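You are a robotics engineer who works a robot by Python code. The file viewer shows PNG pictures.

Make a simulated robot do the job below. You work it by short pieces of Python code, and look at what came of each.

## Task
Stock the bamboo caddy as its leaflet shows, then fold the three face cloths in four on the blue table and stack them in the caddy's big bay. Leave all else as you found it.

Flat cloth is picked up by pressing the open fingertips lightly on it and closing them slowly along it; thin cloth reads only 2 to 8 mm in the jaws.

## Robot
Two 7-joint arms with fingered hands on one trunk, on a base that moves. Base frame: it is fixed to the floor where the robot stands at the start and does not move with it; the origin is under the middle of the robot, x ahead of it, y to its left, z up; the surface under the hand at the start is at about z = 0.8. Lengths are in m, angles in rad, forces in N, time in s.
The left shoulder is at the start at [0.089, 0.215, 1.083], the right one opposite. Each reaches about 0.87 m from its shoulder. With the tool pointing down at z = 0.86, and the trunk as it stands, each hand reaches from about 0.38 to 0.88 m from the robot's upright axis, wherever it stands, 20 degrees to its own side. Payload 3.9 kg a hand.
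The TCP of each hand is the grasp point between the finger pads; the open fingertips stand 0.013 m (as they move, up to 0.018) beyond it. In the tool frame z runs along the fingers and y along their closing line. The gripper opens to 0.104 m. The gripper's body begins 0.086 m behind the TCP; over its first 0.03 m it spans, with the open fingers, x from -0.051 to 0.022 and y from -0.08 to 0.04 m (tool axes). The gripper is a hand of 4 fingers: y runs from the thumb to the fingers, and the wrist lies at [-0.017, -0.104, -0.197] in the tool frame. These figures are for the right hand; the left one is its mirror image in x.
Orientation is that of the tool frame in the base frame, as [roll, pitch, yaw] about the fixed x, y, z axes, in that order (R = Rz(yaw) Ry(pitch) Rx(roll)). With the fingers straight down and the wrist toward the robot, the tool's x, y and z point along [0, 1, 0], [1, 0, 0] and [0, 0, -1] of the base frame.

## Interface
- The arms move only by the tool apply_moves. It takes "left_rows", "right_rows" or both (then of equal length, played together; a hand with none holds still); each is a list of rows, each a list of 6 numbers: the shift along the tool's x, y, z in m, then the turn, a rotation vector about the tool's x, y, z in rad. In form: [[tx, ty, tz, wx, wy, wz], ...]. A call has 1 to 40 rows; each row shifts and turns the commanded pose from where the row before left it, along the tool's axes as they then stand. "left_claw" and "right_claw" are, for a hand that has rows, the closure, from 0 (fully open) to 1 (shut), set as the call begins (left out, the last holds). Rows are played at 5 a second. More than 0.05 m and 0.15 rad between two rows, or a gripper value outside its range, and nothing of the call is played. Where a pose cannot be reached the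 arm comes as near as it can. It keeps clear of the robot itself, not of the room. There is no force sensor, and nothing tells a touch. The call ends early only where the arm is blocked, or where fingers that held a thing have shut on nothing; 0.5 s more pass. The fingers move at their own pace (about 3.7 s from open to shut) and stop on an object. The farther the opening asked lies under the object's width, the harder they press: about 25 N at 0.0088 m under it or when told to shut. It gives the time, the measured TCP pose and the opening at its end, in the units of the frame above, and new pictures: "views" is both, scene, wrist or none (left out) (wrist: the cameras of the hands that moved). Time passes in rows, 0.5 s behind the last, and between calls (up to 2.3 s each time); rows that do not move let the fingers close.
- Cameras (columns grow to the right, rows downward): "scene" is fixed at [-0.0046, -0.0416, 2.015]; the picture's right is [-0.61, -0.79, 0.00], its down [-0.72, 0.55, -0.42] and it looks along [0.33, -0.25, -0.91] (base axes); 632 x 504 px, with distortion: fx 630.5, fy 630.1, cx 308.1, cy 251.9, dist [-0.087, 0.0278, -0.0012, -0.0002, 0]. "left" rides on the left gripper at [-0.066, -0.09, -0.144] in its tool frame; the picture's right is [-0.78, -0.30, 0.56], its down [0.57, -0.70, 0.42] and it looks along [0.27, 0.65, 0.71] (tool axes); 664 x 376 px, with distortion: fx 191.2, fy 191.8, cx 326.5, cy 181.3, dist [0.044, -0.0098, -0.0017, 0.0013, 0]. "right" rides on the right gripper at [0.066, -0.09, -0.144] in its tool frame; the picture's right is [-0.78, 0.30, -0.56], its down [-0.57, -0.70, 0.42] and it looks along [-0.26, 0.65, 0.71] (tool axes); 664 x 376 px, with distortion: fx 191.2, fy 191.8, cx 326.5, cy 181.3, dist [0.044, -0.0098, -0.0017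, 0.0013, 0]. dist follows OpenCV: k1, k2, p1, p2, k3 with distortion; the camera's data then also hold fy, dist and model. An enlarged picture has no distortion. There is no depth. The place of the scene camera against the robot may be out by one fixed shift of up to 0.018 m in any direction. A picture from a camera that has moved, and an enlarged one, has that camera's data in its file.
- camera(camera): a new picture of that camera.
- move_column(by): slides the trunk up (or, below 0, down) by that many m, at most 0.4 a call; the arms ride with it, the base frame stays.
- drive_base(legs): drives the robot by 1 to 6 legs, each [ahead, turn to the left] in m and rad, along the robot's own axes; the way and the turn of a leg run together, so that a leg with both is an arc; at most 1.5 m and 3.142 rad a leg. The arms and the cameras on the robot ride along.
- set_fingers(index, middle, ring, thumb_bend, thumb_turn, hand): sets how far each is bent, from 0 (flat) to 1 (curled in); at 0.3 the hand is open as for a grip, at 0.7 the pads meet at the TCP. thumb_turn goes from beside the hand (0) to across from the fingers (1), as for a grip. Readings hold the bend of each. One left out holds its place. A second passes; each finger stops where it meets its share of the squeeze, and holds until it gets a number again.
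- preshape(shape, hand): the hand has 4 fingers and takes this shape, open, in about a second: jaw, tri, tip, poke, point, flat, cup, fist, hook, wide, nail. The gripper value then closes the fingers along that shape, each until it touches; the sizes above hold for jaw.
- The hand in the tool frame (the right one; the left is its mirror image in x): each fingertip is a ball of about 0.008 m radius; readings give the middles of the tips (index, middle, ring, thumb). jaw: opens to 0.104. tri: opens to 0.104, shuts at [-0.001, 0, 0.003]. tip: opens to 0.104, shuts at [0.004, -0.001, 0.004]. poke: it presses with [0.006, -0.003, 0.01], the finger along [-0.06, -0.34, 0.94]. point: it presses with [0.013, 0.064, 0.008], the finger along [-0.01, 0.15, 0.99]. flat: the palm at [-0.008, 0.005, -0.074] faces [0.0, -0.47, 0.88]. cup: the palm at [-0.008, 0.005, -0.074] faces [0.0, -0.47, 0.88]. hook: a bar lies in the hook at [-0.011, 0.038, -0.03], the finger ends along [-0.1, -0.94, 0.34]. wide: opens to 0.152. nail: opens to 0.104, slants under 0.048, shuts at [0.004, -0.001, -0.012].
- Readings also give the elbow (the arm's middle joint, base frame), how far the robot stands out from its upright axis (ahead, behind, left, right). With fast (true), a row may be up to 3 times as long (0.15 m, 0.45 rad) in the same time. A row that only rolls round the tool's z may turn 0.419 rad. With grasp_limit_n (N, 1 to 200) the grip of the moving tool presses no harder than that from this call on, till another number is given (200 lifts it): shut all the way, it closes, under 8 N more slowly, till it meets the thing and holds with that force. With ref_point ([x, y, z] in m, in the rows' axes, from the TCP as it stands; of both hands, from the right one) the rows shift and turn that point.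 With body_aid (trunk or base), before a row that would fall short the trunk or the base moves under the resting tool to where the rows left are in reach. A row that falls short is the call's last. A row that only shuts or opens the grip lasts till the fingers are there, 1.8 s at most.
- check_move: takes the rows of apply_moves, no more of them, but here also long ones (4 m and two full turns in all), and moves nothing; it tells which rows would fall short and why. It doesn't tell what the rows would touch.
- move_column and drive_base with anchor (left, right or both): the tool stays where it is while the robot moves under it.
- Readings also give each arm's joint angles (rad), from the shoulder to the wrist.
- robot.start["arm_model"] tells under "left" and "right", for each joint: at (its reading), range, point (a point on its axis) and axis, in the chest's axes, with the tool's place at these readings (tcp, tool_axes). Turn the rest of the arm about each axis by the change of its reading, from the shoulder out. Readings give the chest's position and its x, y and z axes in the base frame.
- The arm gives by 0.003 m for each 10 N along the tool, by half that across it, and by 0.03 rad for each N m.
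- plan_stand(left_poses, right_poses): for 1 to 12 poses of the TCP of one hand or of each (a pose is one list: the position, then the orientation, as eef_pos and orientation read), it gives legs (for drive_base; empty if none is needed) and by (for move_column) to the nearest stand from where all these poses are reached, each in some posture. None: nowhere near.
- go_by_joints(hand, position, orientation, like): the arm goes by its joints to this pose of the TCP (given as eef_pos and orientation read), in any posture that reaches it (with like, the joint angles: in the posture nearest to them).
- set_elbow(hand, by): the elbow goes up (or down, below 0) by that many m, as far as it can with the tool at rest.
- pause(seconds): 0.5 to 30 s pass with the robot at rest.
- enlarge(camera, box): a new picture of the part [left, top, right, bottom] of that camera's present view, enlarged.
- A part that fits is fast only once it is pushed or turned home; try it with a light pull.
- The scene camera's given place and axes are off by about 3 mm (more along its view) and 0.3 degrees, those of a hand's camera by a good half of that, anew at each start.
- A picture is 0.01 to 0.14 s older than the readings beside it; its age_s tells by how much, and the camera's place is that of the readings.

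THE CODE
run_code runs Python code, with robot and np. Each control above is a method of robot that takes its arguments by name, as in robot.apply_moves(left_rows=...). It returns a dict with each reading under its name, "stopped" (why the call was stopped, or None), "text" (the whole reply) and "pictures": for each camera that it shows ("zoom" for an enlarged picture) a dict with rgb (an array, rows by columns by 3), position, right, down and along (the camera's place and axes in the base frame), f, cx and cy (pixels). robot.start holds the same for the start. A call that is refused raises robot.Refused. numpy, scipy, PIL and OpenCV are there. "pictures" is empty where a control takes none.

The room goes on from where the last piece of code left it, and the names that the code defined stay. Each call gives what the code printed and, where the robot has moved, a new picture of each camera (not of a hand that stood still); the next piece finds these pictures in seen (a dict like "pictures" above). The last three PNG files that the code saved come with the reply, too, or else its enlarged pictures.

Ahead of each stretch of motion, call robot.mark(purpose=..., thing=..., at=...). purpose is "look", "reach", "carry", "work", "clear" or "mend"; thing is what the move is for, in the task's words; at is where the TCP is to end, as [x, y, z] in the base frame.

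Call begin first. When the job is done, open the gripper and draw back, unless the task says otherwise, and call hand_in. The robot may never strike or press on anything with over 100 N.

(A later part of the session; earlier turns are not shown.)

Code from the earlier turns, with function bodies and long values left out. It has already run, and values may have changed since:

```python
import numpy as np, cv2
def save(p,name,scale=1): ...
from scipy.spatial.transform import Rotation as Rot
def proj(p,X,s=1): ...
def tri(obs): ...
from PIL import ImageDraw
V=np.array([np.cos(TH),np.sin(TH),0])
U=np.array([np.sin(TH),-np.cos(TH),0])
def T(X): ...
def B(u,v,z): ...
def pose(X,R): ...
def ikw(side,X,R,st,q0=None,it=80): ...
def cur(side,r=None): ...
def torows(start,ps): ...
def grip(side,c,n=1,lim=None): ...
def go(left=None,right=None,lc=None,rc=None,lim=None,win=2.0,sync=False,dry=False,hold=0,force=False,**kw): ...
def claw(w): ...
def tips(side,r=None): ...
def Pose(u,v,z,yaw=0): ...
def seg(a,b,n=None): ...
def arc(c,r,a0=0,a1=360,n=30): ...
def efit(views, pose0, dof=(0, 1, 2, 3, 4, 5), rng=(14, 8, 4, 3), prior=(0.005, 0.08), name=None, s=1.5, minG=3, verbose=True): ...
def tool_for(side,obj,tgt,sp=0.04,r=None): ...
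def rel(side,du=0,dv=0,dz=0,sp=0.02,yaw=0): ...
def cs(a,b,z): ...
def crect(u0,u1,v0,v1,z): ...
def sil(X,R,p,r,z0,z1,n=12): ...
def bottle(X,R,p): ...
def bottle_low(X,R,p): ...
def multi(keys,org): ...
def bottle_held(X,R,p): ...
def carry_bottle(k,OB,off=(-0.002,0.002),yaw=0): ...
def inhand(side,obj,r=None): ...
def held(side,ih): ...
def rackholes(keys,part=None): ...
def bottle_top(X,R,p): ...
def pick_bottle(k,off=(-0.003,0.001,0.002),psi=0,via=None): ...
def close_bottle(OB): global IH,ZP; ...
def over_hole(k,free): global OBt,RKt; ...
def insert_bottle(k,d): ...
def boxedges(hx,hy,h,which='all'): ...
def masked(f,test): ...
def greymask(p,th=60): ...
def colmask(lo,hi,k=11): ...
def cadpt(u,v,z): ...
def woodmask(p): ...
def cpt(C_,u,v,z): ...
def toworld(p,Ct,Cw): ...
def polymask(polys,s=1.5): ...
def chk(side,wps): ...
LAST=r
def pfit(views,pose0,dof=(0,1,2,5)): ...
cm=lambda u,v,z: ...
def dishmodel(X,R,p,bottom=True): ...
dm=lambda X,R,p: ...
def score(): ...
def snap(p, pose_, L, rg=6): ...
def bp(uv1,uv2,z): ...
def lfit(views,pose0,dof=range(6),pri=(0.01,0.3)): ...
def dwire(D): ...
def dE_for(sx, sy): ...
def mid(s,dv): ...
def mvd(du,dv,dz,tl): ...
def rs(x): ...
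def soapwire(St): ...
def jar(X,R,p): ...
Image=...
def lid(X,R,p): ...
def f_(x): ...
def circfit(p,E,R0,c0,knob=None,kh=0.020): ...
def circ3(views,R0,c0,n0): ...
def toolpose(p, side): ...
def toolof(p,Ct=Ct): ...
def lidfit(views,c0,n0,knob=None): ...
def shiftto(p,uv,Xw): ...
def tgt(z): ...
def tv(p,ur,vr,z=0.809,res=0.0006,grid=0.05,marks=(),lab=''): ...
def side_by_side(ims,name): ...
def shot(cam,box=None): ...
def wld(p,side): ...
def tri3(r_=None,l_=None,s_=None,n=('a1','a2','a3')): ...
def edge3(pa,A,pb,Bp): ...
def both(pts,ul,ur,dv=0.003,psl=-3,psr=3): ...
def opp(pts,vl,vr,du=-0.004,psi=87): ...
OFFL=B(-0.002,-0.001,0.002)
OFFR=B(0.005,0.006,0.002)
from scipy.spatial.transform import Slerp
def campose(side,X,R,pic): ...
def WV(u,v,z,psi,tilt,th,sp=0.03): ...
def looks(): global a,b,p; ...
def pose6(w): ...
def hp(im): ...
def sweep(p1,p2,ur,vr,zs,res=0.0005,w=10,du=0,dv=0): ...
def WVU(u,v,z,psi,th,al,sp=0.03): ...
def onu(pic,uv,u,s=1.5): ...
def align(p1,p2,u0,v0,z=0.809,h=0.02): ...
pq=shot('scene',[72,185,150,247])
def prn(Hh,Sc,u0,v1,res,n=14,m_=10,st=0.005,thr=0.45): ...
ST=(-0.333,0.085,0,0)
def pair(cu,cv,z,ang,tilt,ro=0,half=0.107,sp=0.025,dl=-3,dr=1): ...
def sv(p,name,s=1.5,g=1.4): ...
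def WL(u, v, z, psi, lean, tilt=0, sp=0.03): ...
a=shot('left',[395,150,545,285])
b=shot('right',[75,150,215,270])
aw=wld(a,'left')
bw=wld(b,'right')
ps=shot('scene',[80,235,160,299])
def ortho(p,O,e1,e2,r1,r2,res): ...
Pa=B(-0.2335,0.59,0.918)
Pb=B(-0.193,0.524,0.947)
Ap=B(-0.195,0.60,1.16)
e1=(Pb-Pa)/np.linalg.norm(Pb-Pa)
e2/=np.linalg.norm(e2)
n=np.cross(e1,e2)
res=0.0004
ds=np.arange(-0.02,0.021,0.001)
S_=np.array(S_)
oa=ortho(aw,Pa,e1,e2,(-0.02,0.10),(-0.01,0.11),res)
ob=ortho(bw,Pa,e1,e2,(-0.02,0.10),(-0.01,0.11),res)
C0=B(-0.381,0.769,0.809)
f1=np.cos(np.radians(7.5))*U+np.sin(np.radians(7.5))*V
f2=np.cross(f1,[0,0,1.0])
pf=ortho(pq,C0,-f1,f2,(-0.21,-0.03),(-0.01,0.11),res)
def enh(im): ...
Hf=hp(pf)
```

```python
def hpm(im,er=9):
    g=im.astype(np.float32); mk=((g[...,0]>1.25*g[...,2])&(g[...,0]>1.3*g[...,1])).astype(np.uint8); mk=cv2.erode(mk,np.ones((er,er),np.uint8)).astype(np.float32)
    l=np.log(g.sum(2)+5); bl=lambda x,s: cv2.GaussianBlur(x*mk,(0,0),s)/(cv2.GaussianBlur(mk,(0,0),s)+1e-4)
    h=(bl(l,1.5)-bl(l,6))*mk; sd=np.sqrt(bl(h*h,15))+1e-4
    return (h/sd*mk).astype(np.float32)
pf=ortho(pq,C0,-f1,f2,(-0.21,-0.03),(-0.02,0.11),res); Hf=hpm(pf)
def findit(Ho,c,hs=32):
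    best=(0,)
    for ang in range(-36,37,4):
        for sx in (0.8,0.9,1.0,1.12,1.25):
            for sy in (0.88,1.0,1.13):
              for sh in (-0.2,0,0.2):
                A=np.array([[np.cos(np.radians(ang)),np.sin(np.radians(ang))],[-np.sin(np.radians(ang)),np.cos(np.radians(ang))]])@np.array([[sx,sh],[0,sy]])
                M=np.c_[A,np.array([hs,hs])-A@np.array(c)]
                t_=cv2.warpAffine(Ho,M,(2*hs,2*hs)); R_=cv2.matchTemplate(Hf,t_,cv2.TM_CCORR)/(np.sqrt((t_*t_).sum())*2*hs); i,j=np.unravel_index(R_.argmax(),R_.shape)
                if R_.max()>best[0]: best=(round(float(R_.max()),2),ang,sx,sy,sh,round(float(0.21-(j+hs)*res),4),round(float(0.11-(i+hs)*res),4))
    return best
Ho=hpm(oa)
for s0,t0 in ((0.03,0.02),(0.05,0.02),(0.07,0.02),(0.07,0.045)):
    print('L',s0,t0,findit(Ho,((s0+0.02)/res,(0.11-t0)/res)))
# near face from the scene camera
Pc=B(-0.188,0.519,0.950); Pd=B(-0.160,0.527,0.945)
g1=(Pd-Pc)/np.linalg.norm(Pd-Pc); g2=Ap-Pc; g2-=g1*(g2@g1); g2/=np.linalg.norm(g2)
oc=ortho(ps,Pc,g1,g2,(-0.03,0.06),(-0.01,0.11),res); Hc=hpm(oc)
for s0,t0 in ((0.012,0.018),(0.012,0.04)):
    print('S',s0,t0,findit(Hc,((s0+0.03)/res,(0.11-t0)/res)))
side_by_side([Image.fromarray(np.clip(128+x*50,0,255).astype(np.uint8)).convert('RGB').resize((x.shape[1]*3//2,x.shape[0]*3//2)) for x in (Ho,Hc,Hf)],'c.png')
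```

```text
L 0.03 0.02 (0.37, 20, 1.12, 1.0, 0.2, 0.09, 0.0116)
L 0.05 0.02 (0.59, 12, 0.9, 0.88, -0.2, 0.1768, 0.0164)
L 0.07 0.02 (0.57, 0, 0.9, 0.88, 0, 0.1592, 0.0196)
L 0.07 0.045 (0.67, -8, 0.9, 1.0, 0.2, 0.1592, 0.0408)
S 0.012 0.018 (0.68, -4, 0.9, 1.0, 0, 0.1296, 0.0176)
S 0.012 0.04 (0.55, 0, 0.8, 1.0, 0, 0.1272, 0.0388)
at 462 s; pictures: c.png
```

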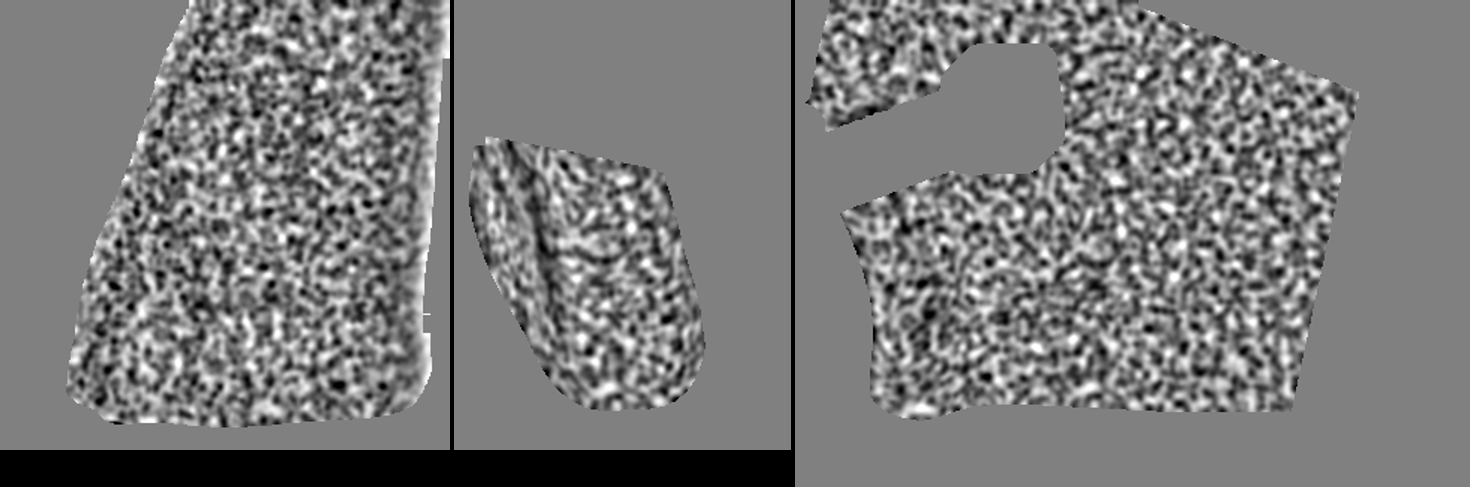

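```python
XR,RR=cur('right')
M0=B(-0.175,0.521,0.948)-OFFL
cg=g2.copy(); yy=-(g1-cg*(g1@cg)); yy/=np.linalg.norm(yy); nc=np.cross(-yy,cg)
print(T(cg),T(yy),T(nc))
def graspL(delta,shift,back=0.0,pitch=15):
    D=Rot.from_rotvec([0,0,-np.radians(delta)]).as_matrix()
    z=-nc*np.cos(np.radians(pitch))-cg*np.sin(np.radians(pitch)); R=np.c_[np.cross(yy,z),yy,z]
    X=M0+0.028*cg-0.018*nc-back*z
    return (XR+shift+D@(X-XR),D@R,0.02),(XR+shift,D@RR,0.02)
for delta,sh in ((50,(0,0,0)),(65,(0.05,0,0)),(75,(0.05,0,0)),(75,(0.12,0,0)),(60,(0.0,0,-0.03))):
    s=B(*sh)-B(0,0,0)
    pre,rt=graspL(delta,s,0.07); gr,_=graspL(delta,s)
    c=robot.check_move(left_rows=torows(cur('left'),[pre[:2],gr[:2]]),right_rows=torows(cur('right'),[rt[:2],rt[:2]]))
    print(delta,sh,T(gr[0]),T(gr[1][:,2]),c['text'].split('\n')[0])
    print('   ',np.round(ikw('left',gr[0],gr[1],ST,LAST['left_joint angles'])[0],2),np.round(ikw('right',rt[0],rt[1],ST,LAST['right_joint angles'])[0],2))
```

```text
[0.0543 0.3856 0.9211] [-0.9477 -0.2708  0.1692] [ 0.3146 -0.882   0.3507]
50 (0, 0, 0) [-0.2216  0.5571  0.9655] [ 0.3718  0.7271 -0.5771] every row is in reach
    [ 0.36 -0.29 -1.03  1.87 -1.03 -1.75  1.92] [ 2.57  0.65 -2.1   1.5   1.97 -1.99  1.25]
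65 (0.05, 0, 0) [-0.1818  0.5667  0.9655] [ 0.5473  0.6061 -0.5771] every row is in reach
    [ 0.49 -0.16 -1.03  1.93 -0.74 -1.65  1.91] [ 2.61  0.59 -2.35  1.4   2.13 -1.99  1.27]
75 (0.05, 0, 0) [-0.1871  0.5744  0.9655] [ 0.6443  0.5018 -0.5771] every row is in reach
    [ 0.52 -0.02 -0.99  2.05 -0.53 -1.55  1.85] [ 2.62  0.43 -2.54  1.24  2.33 -1.99  1.26]
75 (0.12, 0, 0) [-0.1171  0.5744  0.9655] [ 0.6443  0.5018 -0.5771] every row is in reach
    [ 0.7  -0.11 -1.06  1.83 -0.49 -1.58  2.02] [ 2.6   0.66 -2.5   1.37  2.13 -1.99  1.27]
60 (0.0, 0, -0.03) [-0.2287  0.5632  0.9355] [ 0.4924  0.6515 -0.5771] every row is in reach
    [ 0.27 -0.13 -1.03  2.   -0.9  -1.58  1.88] [ 2.56  0.55 -2.21  1.43  2.11 -1.99  1.36]
at 462 s; pictures: scene
```

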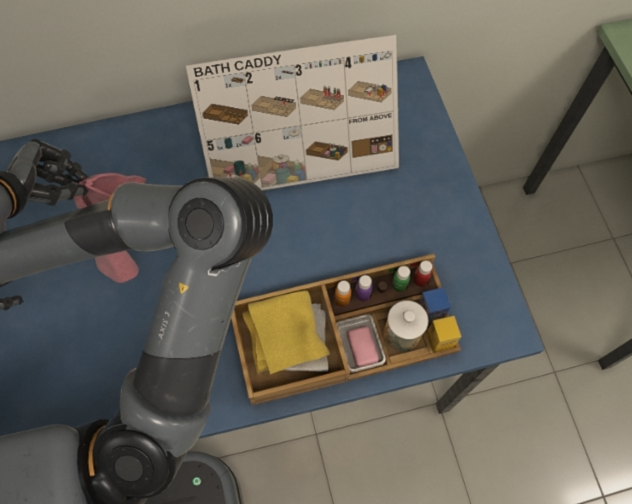

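```python
sh=0.02*U
pre,rt=graspL(58,sh,0.07); gr,_=graspL(58,sh); far,_=graspL(58,sh,0.11)
mid=(far[0]-0.045*U+0.012*V-np.array([0,0,0.02]),Slerp([0,1],Rot.from_matrix([cur('left')[1],pre[1]]))(0.6).as_matrix(),0.03)
rmid=(XR+0.6*sh,Rot.from_rotvec([0,0,-np.radians(58*0.62)]).as_matrix()@RR,0.02)
k=dict(left=[mid,pre],right=[rmid,rt],sync=True); print(T(mid[0]),T(pre[0]),T(gr[0]))
go(**k,dry=True)
robot.mark(purpose="mend",thing="pink face cloth (retake the crease's free end)",at=list(gr[0]))
r=go(**k,lc=claw(0.075)); print(r['right_fingertips'])
r=robot.pause(seconds=1.0)
a=shot('left',[250,60,600,340]); b=shot('right',[40,100,350,340]); aw=wld(a,'left'); bw=wld(b,'right')
sv(a,'a.png',1.5,1.5); sv(b,'b.png',1.5,1.2)
pp=shot('scene',[30,150,220,320]); save(pp,'s.png',1.5)
```

```text
[-0.304   0.5004  1.009 ] [-0.2402  0.5151  1.0059] [-0.2074  0.5619  0.9655]
10 rows; CHECK: every row is in reach
left fingertips at the last pose, as now bent (base frame): [[0.605, 0.017, 1.017], [0.603, 0.029, 1.001], [0.536, 0.063, 1.011], [0.534, -0.007, 0.997]]
right fingertips at the last pose, as now bent (base frame): [[0.621, -0.088, 1.162], [0.608, -0.094, 1.174], [0.636, -0.077, 1.238], [0.611, -0.075, 1.168]]
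10 rows t 464.6 stopped None base [0.2067, 0.2666, -0.419] chest z 1.2111
left uvz [-0.2403  0.5147  1.0056] psi 47.6 zaxis [ 0.4721  0.6649 -0.5788] w 0.0736 q [ 0.21  0.1  -1.23  2.02 -0.94 -1.61  2.18] elbow [-0.56  0.22  0.93]
right uvz [-0.1701  0.6013  1.1706] psi -48.0 zaxis [ 0.4423 -0.4951 -0.7478] w 0.0 q [ 2.35  0.67 -2.12  1.7   1.95 -1.87  1.61] elbow [-0.1   0.38  1.45]
[[0.0075, 0.0, 0.0028], [-0.0115, 0.0029, 0.0047], [-0.0302, -0.0049, -0.0641], [-0.0016, -0.0157, 0.004]]
at 467 s; pictures: scene, right, left, a.png, b.png, s.png
```

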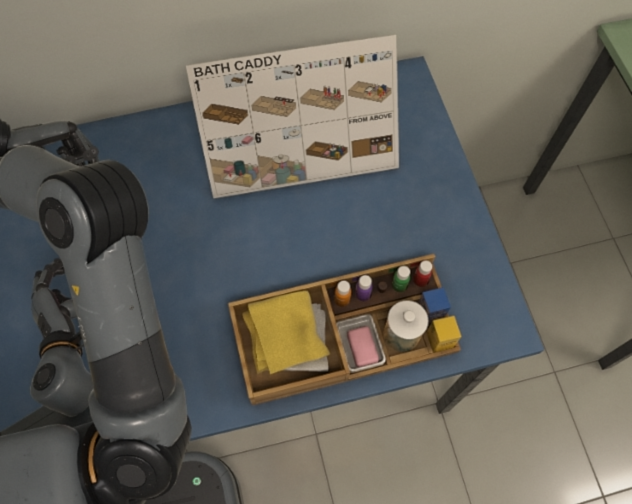

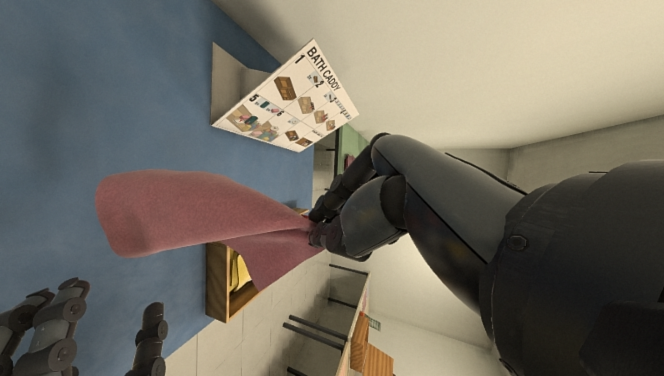

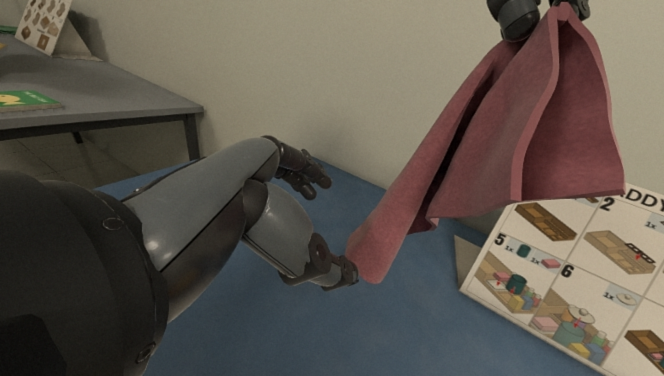

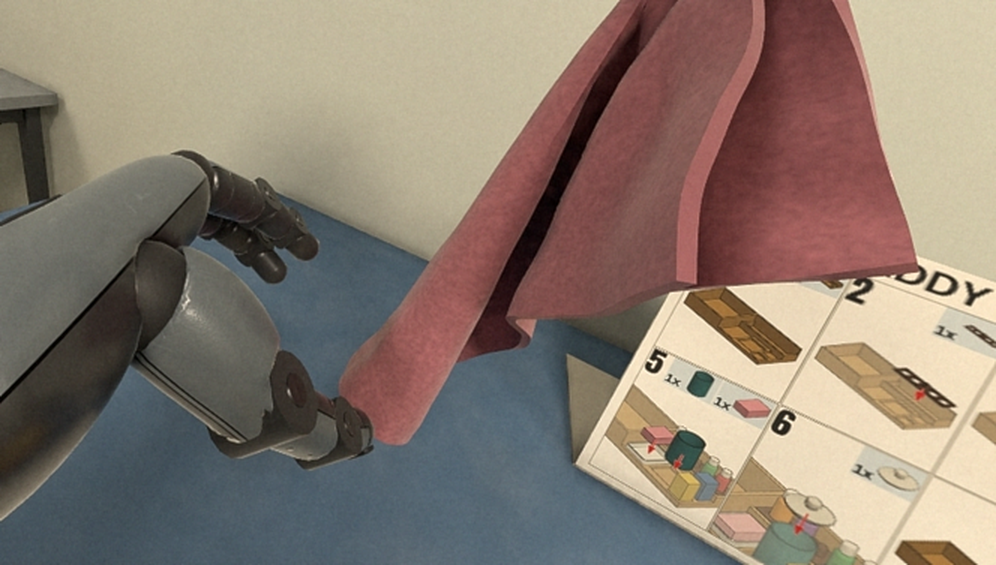

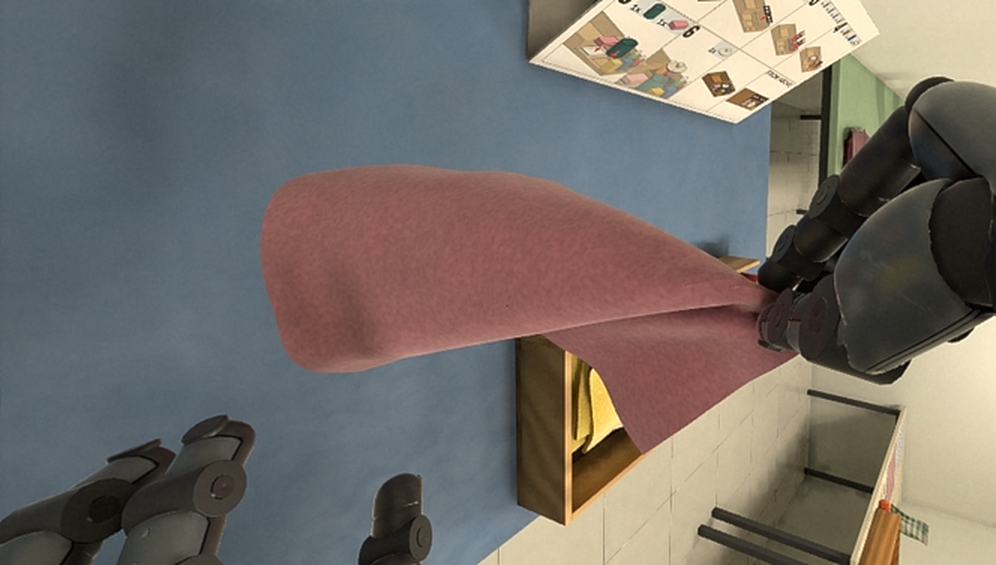

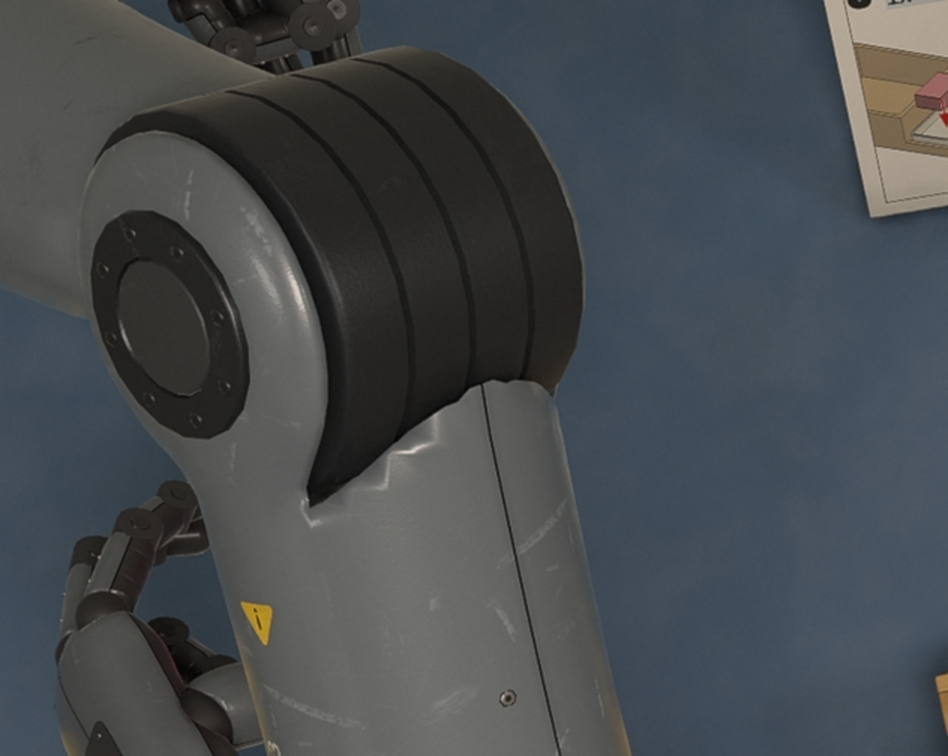

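```python
a=shot('left',[325,190,450,300]); b=shot('right',[40,160,210,340])
# work in the left arm's own frame: shift the right camera so that it sees the left tips where they are told
tl=tips('left'); print([T(x) for x in tl]); print(proj(b,tl)*1.5)
sv(a,'a.png',1.5,1.6); sv(b,'b.png',1.5,1.3); print(T(a['position']),T(b['position']))
```

```text
[array([-0.2654,  0.5503,  1.0196]), array([-0.2765,  0.5431,  1.0027]), array([-0.2758,  0.4642,  1.0125]), array([-0.2052,  0.4861,  0.9957])]
[[347.7178 405.679 ]
 [241.0376 443.1459]
 [279.2252 774.2577]
 [580.6385 468.8712]]
[-0.209   0.3812  1.1271] [-0.333   0.6484  1.2351]
at 468 s; pictures: a.png, b.png
```

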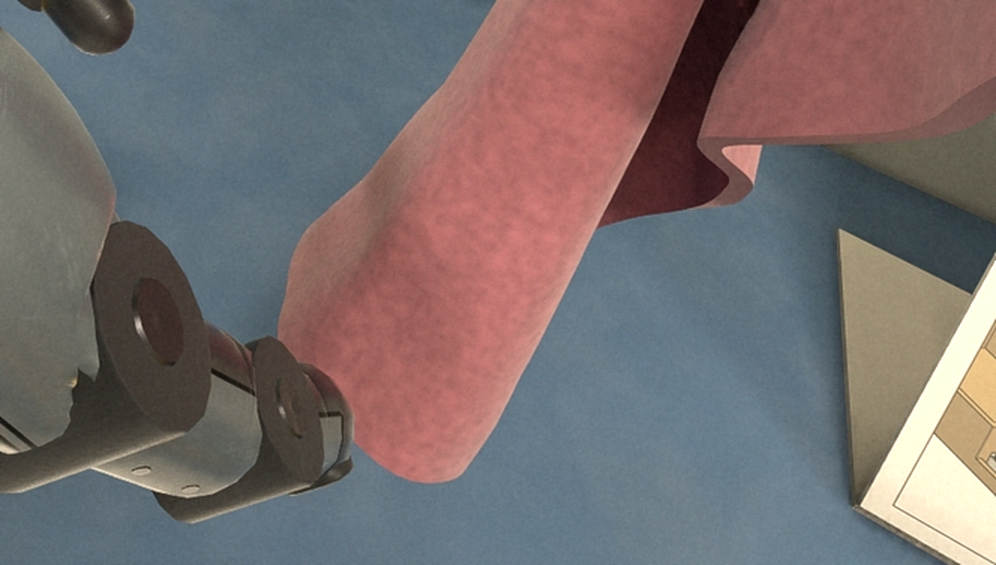

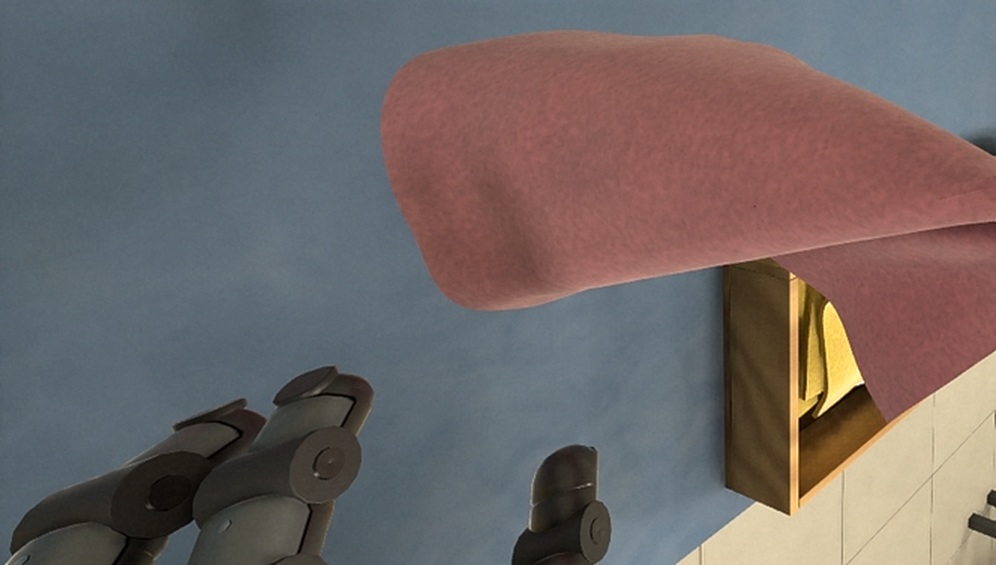

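```python
PL=np.array([(300,238),(288,275),(280,320),(283,345),(310,395),(358,448),(395,474),(430,484),(455,480),(470,462)],float)
PLd=np.concatenate([np.linspace(PL[i],PL[i+1],12,endpoint=False) for i in range(len(PL)-1)])
for q in [(400,68),(383,110),(385,160),(400,200),(415,235),(432,272),(450,297),(478,310),(510,308),(545,302)]:
    out=[tri([(a,tuple(x),1.5),(b,q,1.5)]) for x in PLd]; es=np.array([o[1][0] for o in out])
    loc=[i for i in range(1,len(es)-1) if es[i]<=es[i-1] and es[i]<es[i+1] and es[i]<0.003]
    print(q,[(PLd[i].round().tolist(),T(out[i][0]).tolist(),es[i]) for i in loc])
# prediction from the earlier measure
D=Rot.from_rotvec([0,0,-np.radians(58)]).as_matrix()
for nm,X in (('Pa',Pa),('Pb',Pb),('Pc',Pc),('Pd',Pd)):
    Y=XR+sh+D@(X-OFFR-XR); print(nm,T(Y),(proj(a,Y[None])*1.5).round(),(proj(b,Y[None])*1.5).round())
```

```text
(400, 68) [([330.0, 417.0], [-0.18954956623098312, 0.6154724376160403, 0.8395925130966645], np.float64(0.0003))]
(383, 110) [([287.0, 279.0], [-0.21828299477060523, 0.6041112142038536, 0.8990053825447023], np.float64(0.0021)), ([285.0, 294.0], [-0.21681656956165585, 0.603348384416771, 0.8938838462729751], np.float64(0.0024)), ([281.0, 312.0], [-0.2149611197943804, 0.6023812801358354, 0.8874055841237455], np.float64(0.0028)), ([299.0, 374.0], [-0.2049648808234106, 0.6006863898503348, 0.8674253297314862], np.float64(0.0002))]
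(385, 160) [([280.0, 320.0], [-0.21648143032607672, 0.5859760242128508, 0.9005214487839068], np.float64(0.0001)), ([280.0, 324.0], [-0.2159515518547995, 0.585776042277901, 0.8992993210492849], np.float64(0.0002)), ([281.0, 328.0], [-0.21542053550414805, 0.5855754981930466, 0.8980747580962971], np.float64(0.0003)), ([282.0, 332.0], [-0.21488837980753964, 0.5853743905225619, 0.8968477578003428], np.float64(0.0004)), ([282.0, 337.0], [-0.21435508331163472, 0.5851727178309553, 0.8956183180741581], np.float64(0.0005)), ([282.0, 341.0], [-0.21382064457653957, 0.5849704786830286, 0.8943864368683094], np.float64(0.0006)), ([283.0, 345.0], [-0.21328506217601215, 0.5847676716439361, 0.8931521121716941], np.float64(0.0007))]
(400, 200) [([280.0, 320.0], [-0.21685250284915153, 0.5731811040558451, 0.9141348242794906], np.float64(0.001)), ([280.0, 324.0], [-0.2163567700724982, 0.5729479574609275, 0.9130373433478846], np.float64(0.0011)), ([281.0, 328.0], [-0.21586020679644013, 0.5727142961574394, 0.9119382011157942], np.float64(0.0012)), ([282.0, 332.0], [-0.21536281300078727, 0.5724801194835357, 0.9108373984704123], np.float64(0.0013)), ([282.0, 337.0], [-0.21486458867979166, 0.5722454267817713, 0.9097349363343218], np.float64(0.0014)), ([282.0, 341.0], [-0.21436553384227358, 0.5720102173991569, 0.9086308156657786], np.float64(0.0015)), ([283.0, 345.0], [-0.2138656485117505, 0.5717744906872211, 0.9075250374589977], np.float64(0.0016))]
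(415, 235) [([280.0, 322.0], [-0.2167459639541133, 0.5621818990587922, 0.9253342557788481], np.float64(0.0016)), ([281.0, 326.0], [-0.21627823191978532, 0.5619252928357676, 0.9243372975661703], np.float64(0.0017)), ([281.0, 330.0], [-0.21580990316302753, 0.5616682437394873, 0.9233392321675326], np.float64(0.0018)), ([282.0, 335.0], [-0.2153409784748477, 0.5614107517335559, 0.9223400619397075], np.float64(0.0019)), ([282.0, 339.0], [-0.21487145865877683, 0.5611528167874887, 0.9213397892675296], np.float64(0.002)), ([283.0, 345.0], [-0.21416606485859987, 0.5607650838036033, 0.9198373184623581], np.float64(0.0021))]
(432, 272) [([280.0, 320.0], [-0.21699811014805664, 0.5511469732692236, 0.9379197770902544], np.float64(0.002)), ([280.0, 324.0], [-0.21655935387272124, 0.5508713440509442, 0.9370223981585418], np.float64(0.0021)), ([281.0, 330.0], [-0.21590050334967156, 0.5504572515885363, 0.9356751472873107], np.float64(0.0022)), ([282.0, 335.0], [-0.2154607941305784, 0.550180758256285, 0.9347761961752034], np.float64(0.0023)), ([282.0, 339.0], [-0.21502070598938244, 0.5499039201650888, 0.93387662155654], np.float64(0.0024)), ([283.0, 343.0], [-0.21458024022843358, 0.5496267378301117, 0.9329764265250935], np.float64(0.0025))]
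(450, 297) [([280.0, 324.0], [-0.21595345017530532, 0.5430582687977885, 0.9459337303880392], np.float64(0.0017)), ([281.0, 328.0], [-0.21553288787599773, 0.5427723080903009, 0.9451032057644428], np.float64(0.0018)), ([282.0, 332.0], [-0.215112076723361, 0.5424860827633284, 0.9442723239001519], np.float64(0.0019)), ([282.0, 339.0], [-0.2144803964372678, 0.5420562502637454, 0.9430253378723258], np.float64(0.002)), ([283.0, 343.0], [-0.21405896924674425, 0.5417693667000714, 0.9421935761145233], np.float64(0.0021))]
(478, 310) [([285.0, 290.0], [-0.21636323632015242, 0.540359423743903, 0.9600680168130845], np.float64(0.0)), ([283.0, 301.0], [-0.2155622688569794, 0.5394409390132464, 0.9578132325367866], np.float64(0.0002)), ([282.0, 309.0], [-0.21502741773290485, 0.5388274353293396, 0.9563077832418212], np.float64(0.0003)), ([281.0, 316.0], [-0.21449187018056798, 0.5382129886317579, 0.954800532007436], np.float64(0.0004)), ([283.0, 345.0], [-0.2117534989122353, 0.5361650176347176, 0.9493530501000484], np.float64(0.0))]
(510, 308) [([314.0, 399.0], [-0.2008639353964536, 0.5313872536447354, 0.9451786948273941], np.float64(0.0001))]
(545, 302) [([358.0, 448.0], [-0.18873162352609338, 0.528324190647484, 0.9429320092444305], np.float64(0.0))]
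Pa [-0.2099  0.6326  0.916 ] [[366. 199.]] [[428.  38.]]
Pb [-0.2444  0.5633  0.945 ] [[201. 212.]] [[330. 265.]]
Pc [-0.246   0.5564  0.948 ] [[186. 217.]] [[328. 291.]]
Pd [-0.2244  0.5369  0.943 ] [[226. 330.]] [[419. 319.]]
at 468 s; pictures: none, as the robot has not moved
```

```python
a=shot('left',[325,190,450,300]); b=shot('right',[40,160,210,340])
Pc=B(-0.208,0.534,0.948); Pd=B(-0.178,0.527,0.941); Ap=XR+sh+np.array([0,0,-0.005])
g1=(Pd-Pc)/np.linalg.norm(Pd-Pc); g2=Ap-(Pc+Pd)/2; g2-=g1*(g2@g1); g2/=np.linalg.norm(g2); print(T(g1),T(g2),T(np.cross(g1,g2)))
oc=ortho(a,Pc,g1,g2,(-0.03,0.06),(-0.01,0.11),res); Hc=hpm(oc,7)
for s0,t0 in ((0.016,0.018),(0.016,0.035),(0.02,0.055)):
    print('S',s0,t0,findit(Hc,((s0+0.03)/res,(0.11-t0)/res),28))
Pa=B(-0.2155,0.595,0.90); Pb=B(-0.215,0.543,0.945)
e1=(Pb-Pa)/np.linalg.norm(Pb-Pa); e2=Ap-Pa; e2-=e1*(e2@e1); e2/=np.linalg.norm(e2)
ob=ortho(b,Pa,e1,e2,(-0.02,0.12),(-0.01,0.11),res); Hb=hpm(ob,7)
for s0,t0 in ((0.04,0.02),(0.058,0.02),(0.07,0.04)):
    print('R',s0,t0,findit(Hb,((s0+0.02)/res,(0.11-t0)/res),28))
side_by_side([Image.fromarray(x).resize((x.shape[1]*2,x.shape[0]*2)) for x in (ob,oc)],'c.png')
```

```text
[ 0.9496 -0.2216 -0.2216] [0.2774 0.2654 0.9234] [-0.1458 -0.9383  0.3135]
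S 0.016 0.018 (0.71, -8, 0.9, 1.0, 0, 0.1236, 0.0172)
S 0.016 0.035 (0.61, -8, 0.9, 0.88, 0, 0.1212, 0.0328)
S 0.02 0.055 (0.63, -8, 1.0, 1.0, 0, 0.1152, 0.0516)
R 0.04 0.02 (0.59, 20, 0.9, 0.88, 0, 0.1748, 0.0192)
R 0.058 0.02 (0.46, 8, 0.8, 0.88, 0.2, 0.1608, 0.0224)
R 0.07 0.04 (0.54, 4, 0.8, 1.13, 0.2, 0.1572, 0.0436)
at 468 s; pictures: c.png
```

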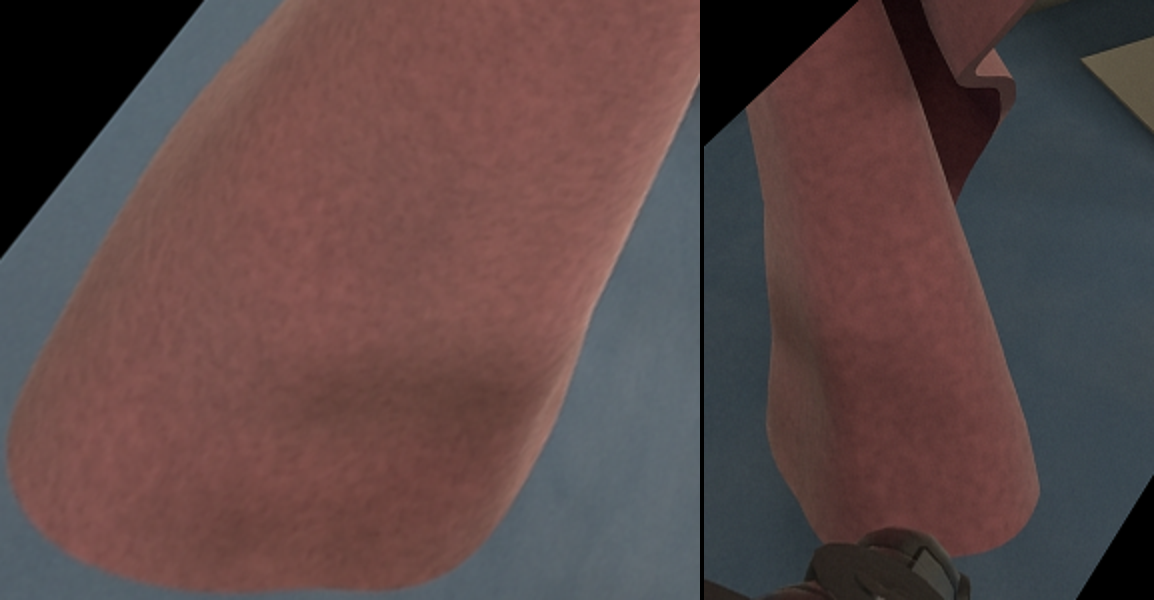

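```python
def gL(X,psi,pitch,back=0.0,yz=0.0,sp=0.02):
    y=np.cos(np.radians(psi))*V-np.sin(np.radians(psi))*U; h=np.cross(y,[0,0,1.0])
    z=h*np.cos(np.radians(pitch))-np.array([0,0,1.0])*np.sin(np.radians(pitch)); R=np.c_[np.cross(y,z),y,z]
    return (X-back*z,R,sp)
G=B(-0.187,0.554,0.962)
w1=gL(G,59,33,0.045); w2=gL(G,59,33,0.0,sp=0.012); print(T(w1[0]),T(w2[1][:,2]),T(w2[1][:,0]))
go(left=[w1,w2],dry=True)
r=go(left=[w1,w2],lc=claw(0.088))
a=shot('left',[250,110,480,310]); b=shot('right',[40,140,230,330]); sv(a,'a.png',1.5,1.6); sv(b,'b.png',1.5,1.3)
```

```text
[-0.2064  0.5217  0.9865] [ 0.4319  0.7189 -0.5446] [-0.2805 -0.4668 -0.8387]
8 rows; CHECK: every row is in reach
left fingertips at the last pose, as now bent (base frame): [[0.625, -0.036, 0.969], [0.618, -0.026, 0.95], [0.541, -0.008, 0.966], [0.546, -0.083, 0.96]]
8 rows t 470.4 stopped None base [0.2067, 0.2666, -0.419] chest z 1.2117
left uvz [-0.1867  0.5548  0.9615] psi 59.0 zaxis [ 0.4321  0.7189 -0.5445] w 0.0878 q [ 0.43 -0.05 -1.25  1.66 -0.75 -1.73  2.6 ] elbow [-0.51  0.28  0.95]
at 471 s; pictures: scene, left, a.png, b.png
```

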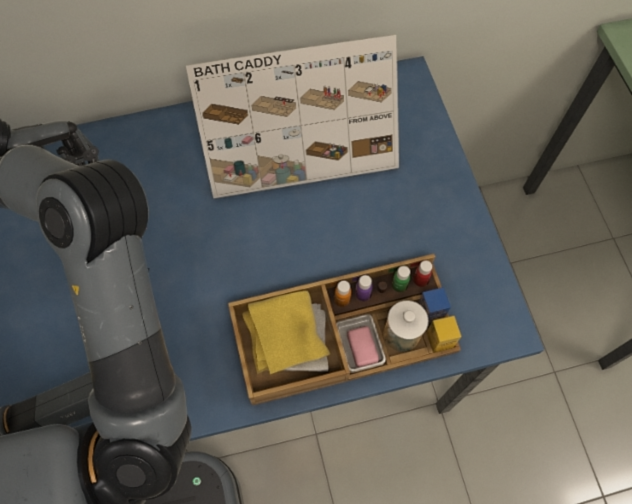

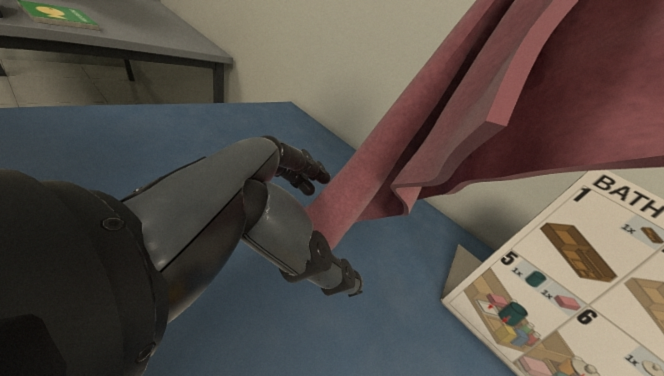

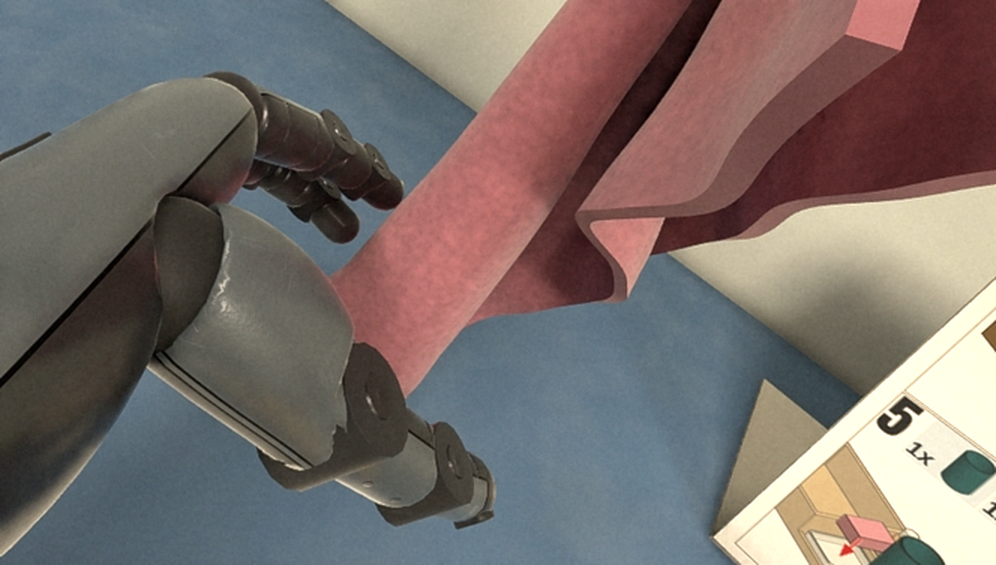

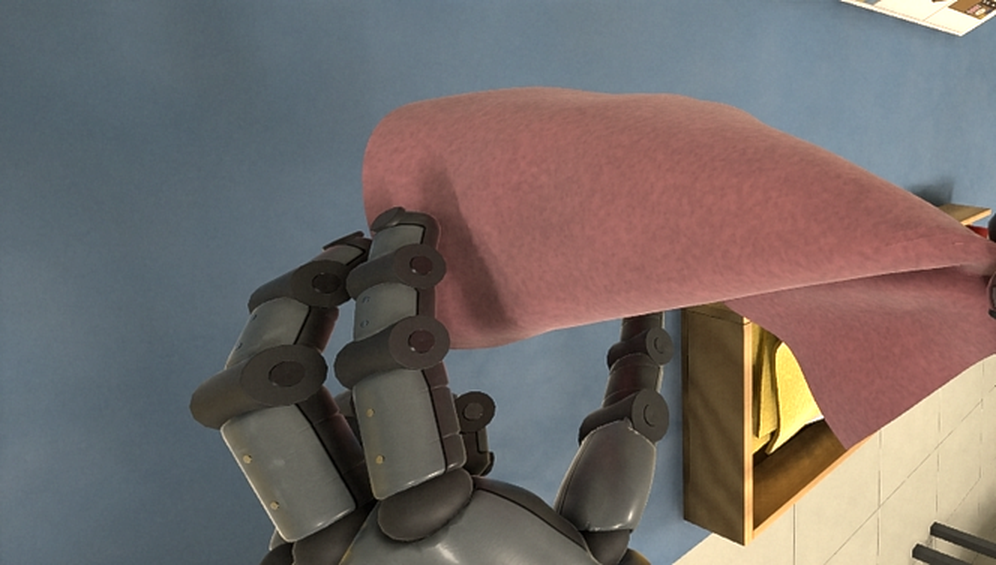

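```python
XL,RL=cur('left')
def overlay(p,name,pts,g=1.4):
    im=np.clip(p['rgb'].astype(float)*g,0,255).astype(np.uint8); I=Image.fromarray(im).resize((int(im.shape[1]*1.5),int(im.shape[0]*1.5)),Image.LANCZOS); D=ImageDraw.Draw(I)
    for X,c in pts:
        u=(proj(p,np.array([X]))[0]+0.5)*1.5; D.ellipse([u[0]-4,u[1]-4,u[0]+4,u[1]+4],fill=c)
    I.save(name)
pts=[]
for y in (0.04,0.03,0.02,0.01,0.0):
    pts+=[(XL+RL@np.array([-0.009,y,0.003]),'yellow'),(XL+RL@np.array([0.011,y,0.003]),'cyan'),(XL+RL@np.array([0,-y,0.003]),'lime')]
pts+=[(B(-0.2155,0.595,0.90),'white'),(B(-0.215,0.543,0.945),'white'),(Pc,'white'),(Pd,'white')]
overlay(a,'a.png',pts,1.6); overlay(b,'b.png',pts,1.3)
for y in (0.03,0.02): print(T(XL+RL@np.array([-0.009,y,0.003])),T(XL+RL@np.array([0.011,y,0.003])),T(XL+RL@np.array([0,-y,0.003])))
```

```text
[-0.2086  0.5766  0.9674] [-0.2142  0.5673  0.9506] [-0.1597  0.5415  0.9599]
[-0.2     0.5715  0.9674] [-0.2056  0.5622  0.9506] [-0.1683  0.5467  0.9599]
at 471 s; pictures: a.png, b.png
```

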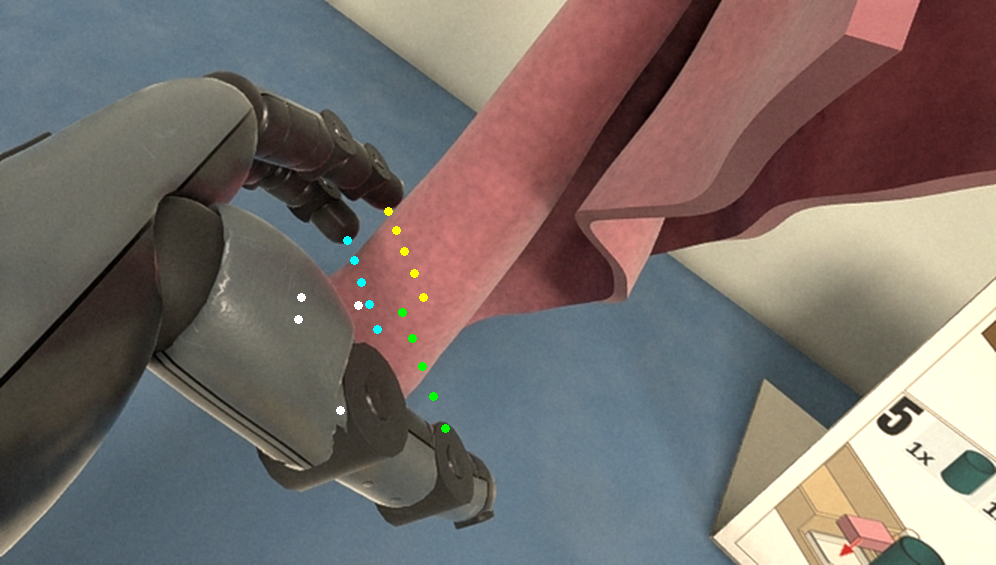

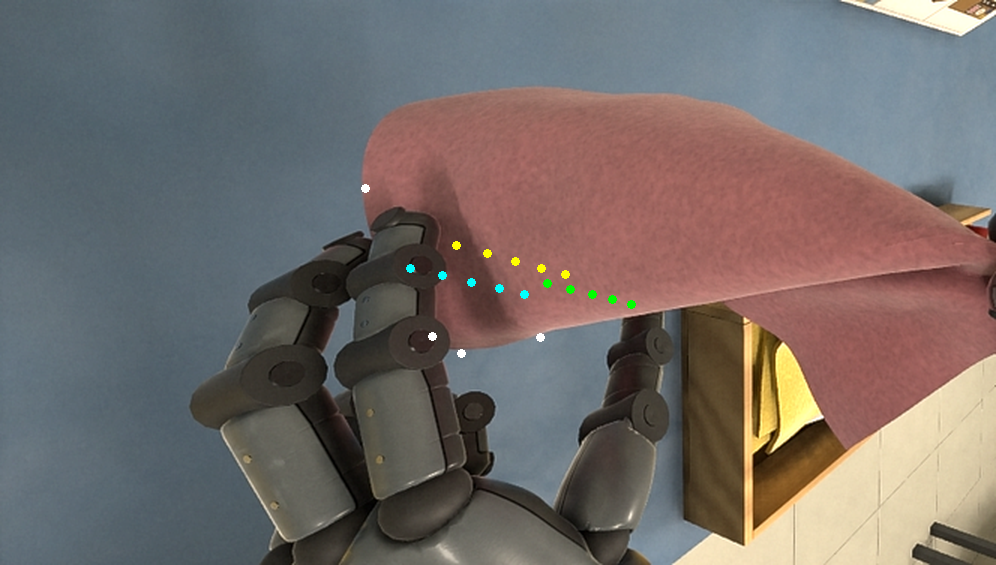

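```python
G2=G+0.006*(0.4*U+0.92*V)+0.002*U
r=go(left=[gL(G2,69,33,sp=0.008)])
r=grip('left',1.0,15)
a=shot('left',[250,110,480,310]); b=shot('right',[40,140,230,330]); sv(a,'a.png',1.5,1.6); sv(b,'b.png',1.5,1.3)
```

```text
4 rows t 472.3 stopped None base [0.2067, 0.2666, -0.419] chest z 1.2116
left uvz [-0.1826  0.5595  0.9617] psi 69.3 zaxis [ 0.2966  0.7852 -0.5437] w 0.0878 q [ 0.72 -0.07 -1.38  1.54 -0.44 -2.    2.9 ] elbow [-0.49  0.34  0.99]
t 478.7 stopped None base [0.2067, 0.2666, -0.419] chest z 1.2116
left uvz [-0.1826  0.5594  0.9618] psi 69.1 zaxis [ 0.2999  0.7845 -0.5428] w 0.0 q [ 0.72 -0.07 -1.38  1.54 -0.44 -2.    2.89] elbow [-0.49  0.34  1.  ]
 tips [[-0.007, 0.0031, 0.0043], [0.0111, 0.0018, 0.0052], [0.0297, -0.0055, -0.0643], [0.0012, -0.0127, 0.0026]] [0.7, 0.71, 1.0, 0.68, 1.0]
at 479 s; pictures: scene, left, a.png, b.png
```

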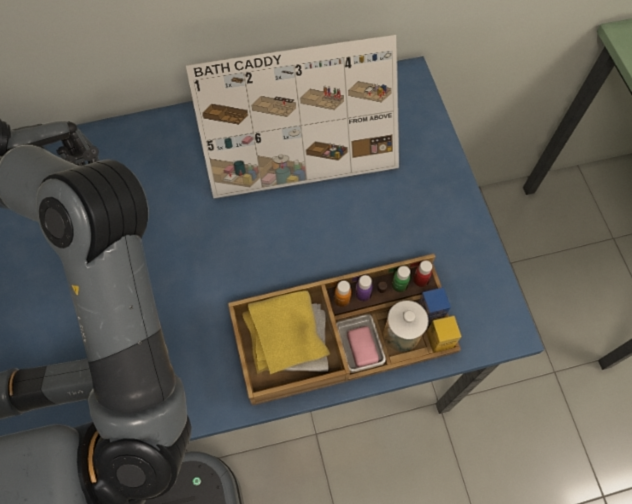

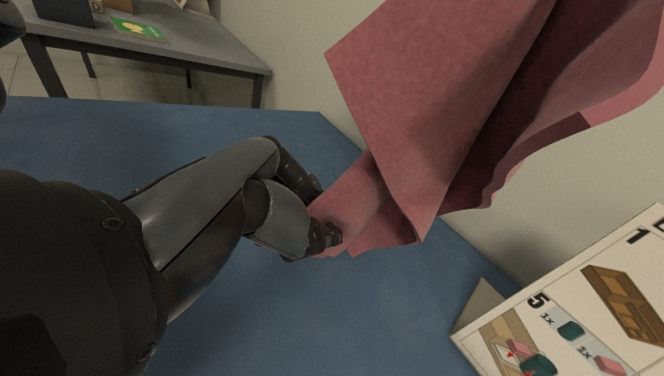

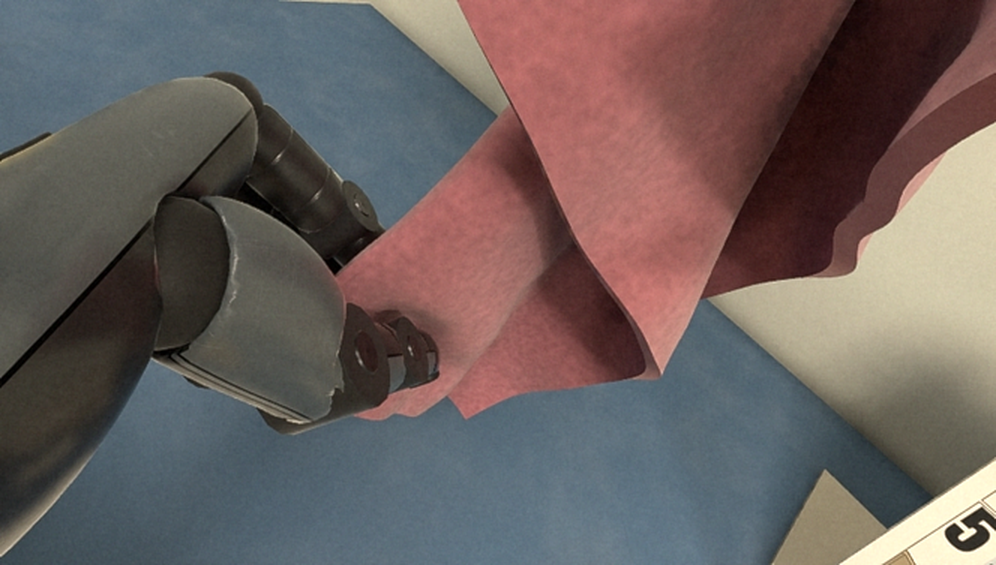

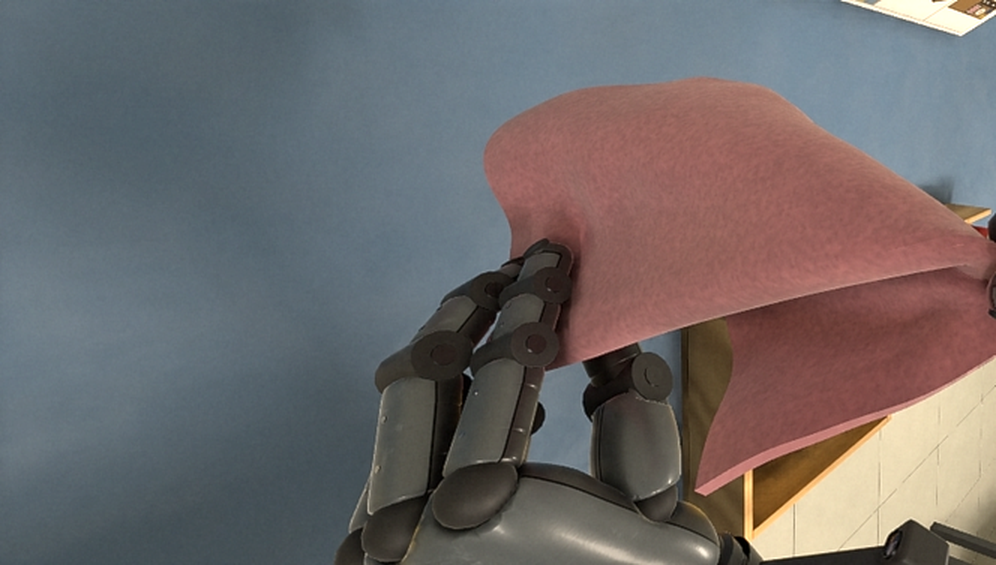

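```python
def sw(c,d,h=0.104):
    d=np.array(d,float); d/=np.linalg.norm(d); c=np.array(c); return c+h*d,c-h*d
l1,r1=sw((-0.21,0.575,1.055),(-0.5,-0.28,-0.82)); l2,r2=sw((-0.25,0.56,1.025),(-0.89,-0.17,-0.42)); l3,r3=sw((-0.28,0.53,0.985),(-1,0,0),0.105)
k=dict(left=[WL(*l1,35,45,sp=0.02),WL(*l2,12,22,-5,sp=0.02),WL(*l3,-3,0,-12,sp=0.02)],right=[WL(*r1,-15,36,sp=0.02),WL(*r2,1,19,-5,sp=0.02),WL(*r3,1,0,-12,sp=0.02)],sync=True)
go(**k,dry=True)
robot.mark(purpose="work",thing="pink face cloth (first fold)",at=list(B(-0.28,0.53,0.985)))
r=go(**k); print(r['left_fingertips'],r['right_fingertips'])
a=shot('left',[230,60,664,376]); b=shot('right',[0,60,434,376]); sv(a,'a.png',1.5,1.5); sv(b,'b.png',1.5,1.2)
pp=shot('scene',[0,200,200,380]); save(pp,'s.png',1.5)
```

```text
16 rows; CHECK: every row is in reach
left fingertips at the last pose, as now bent (base frame): [[0.639, 0.13, 0.981], [0.646, 0.146, 0.98], [0.661, 0.16, 1.049], [0.629, 0.144, 0.985]]
right fingertips at the last pose, as now bent (base frame): [[0.557, -0.048, 0.982], [0.552, -0.066, 0.981], [0.551, -0.086, 1.049], [0.539, -0.051, 0.984]]
16 rows t 483.1 stopped None base [0.2067, 0.2666, -0.419] chest z 1.2113
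left uvz [-0.3847  0.5298  0.985 ] psi -3.1 zaxis [-0.0094 -0.2118 -0.9773] w 0.0 q [ 0.88  0.89 -0.98  2.37  0.83 -1.7   1.4 ] elbow [-0.73  0.37  1.12]
right uvz [-0.1749  0.5298  0.9853] psi 0.8 zaxis [ 0.0081 -0.2089 -0.9779] w 0.0 q [ 2.2   1.39 -2.41  2.51  1.05 -0.85  1.62] elbow [0.09 0.31 1.38]
[[-0.007, 0.0031, 0.0043], [0.0111, 0.0018, 0.0052], [0.0297, -0.0055, -0.0643], [-0.0003, -0.0124, 0.0026]] [[0.0068, 0.0011, 0.003], [-0.0103, 0.0014, 0.004], [-0.0302, -0.0049, -0.0641], [-0.0013, -0.0161, 0.004]]
at 484 s; pictures: scene, right, left, a.png, b.png, s.png
```

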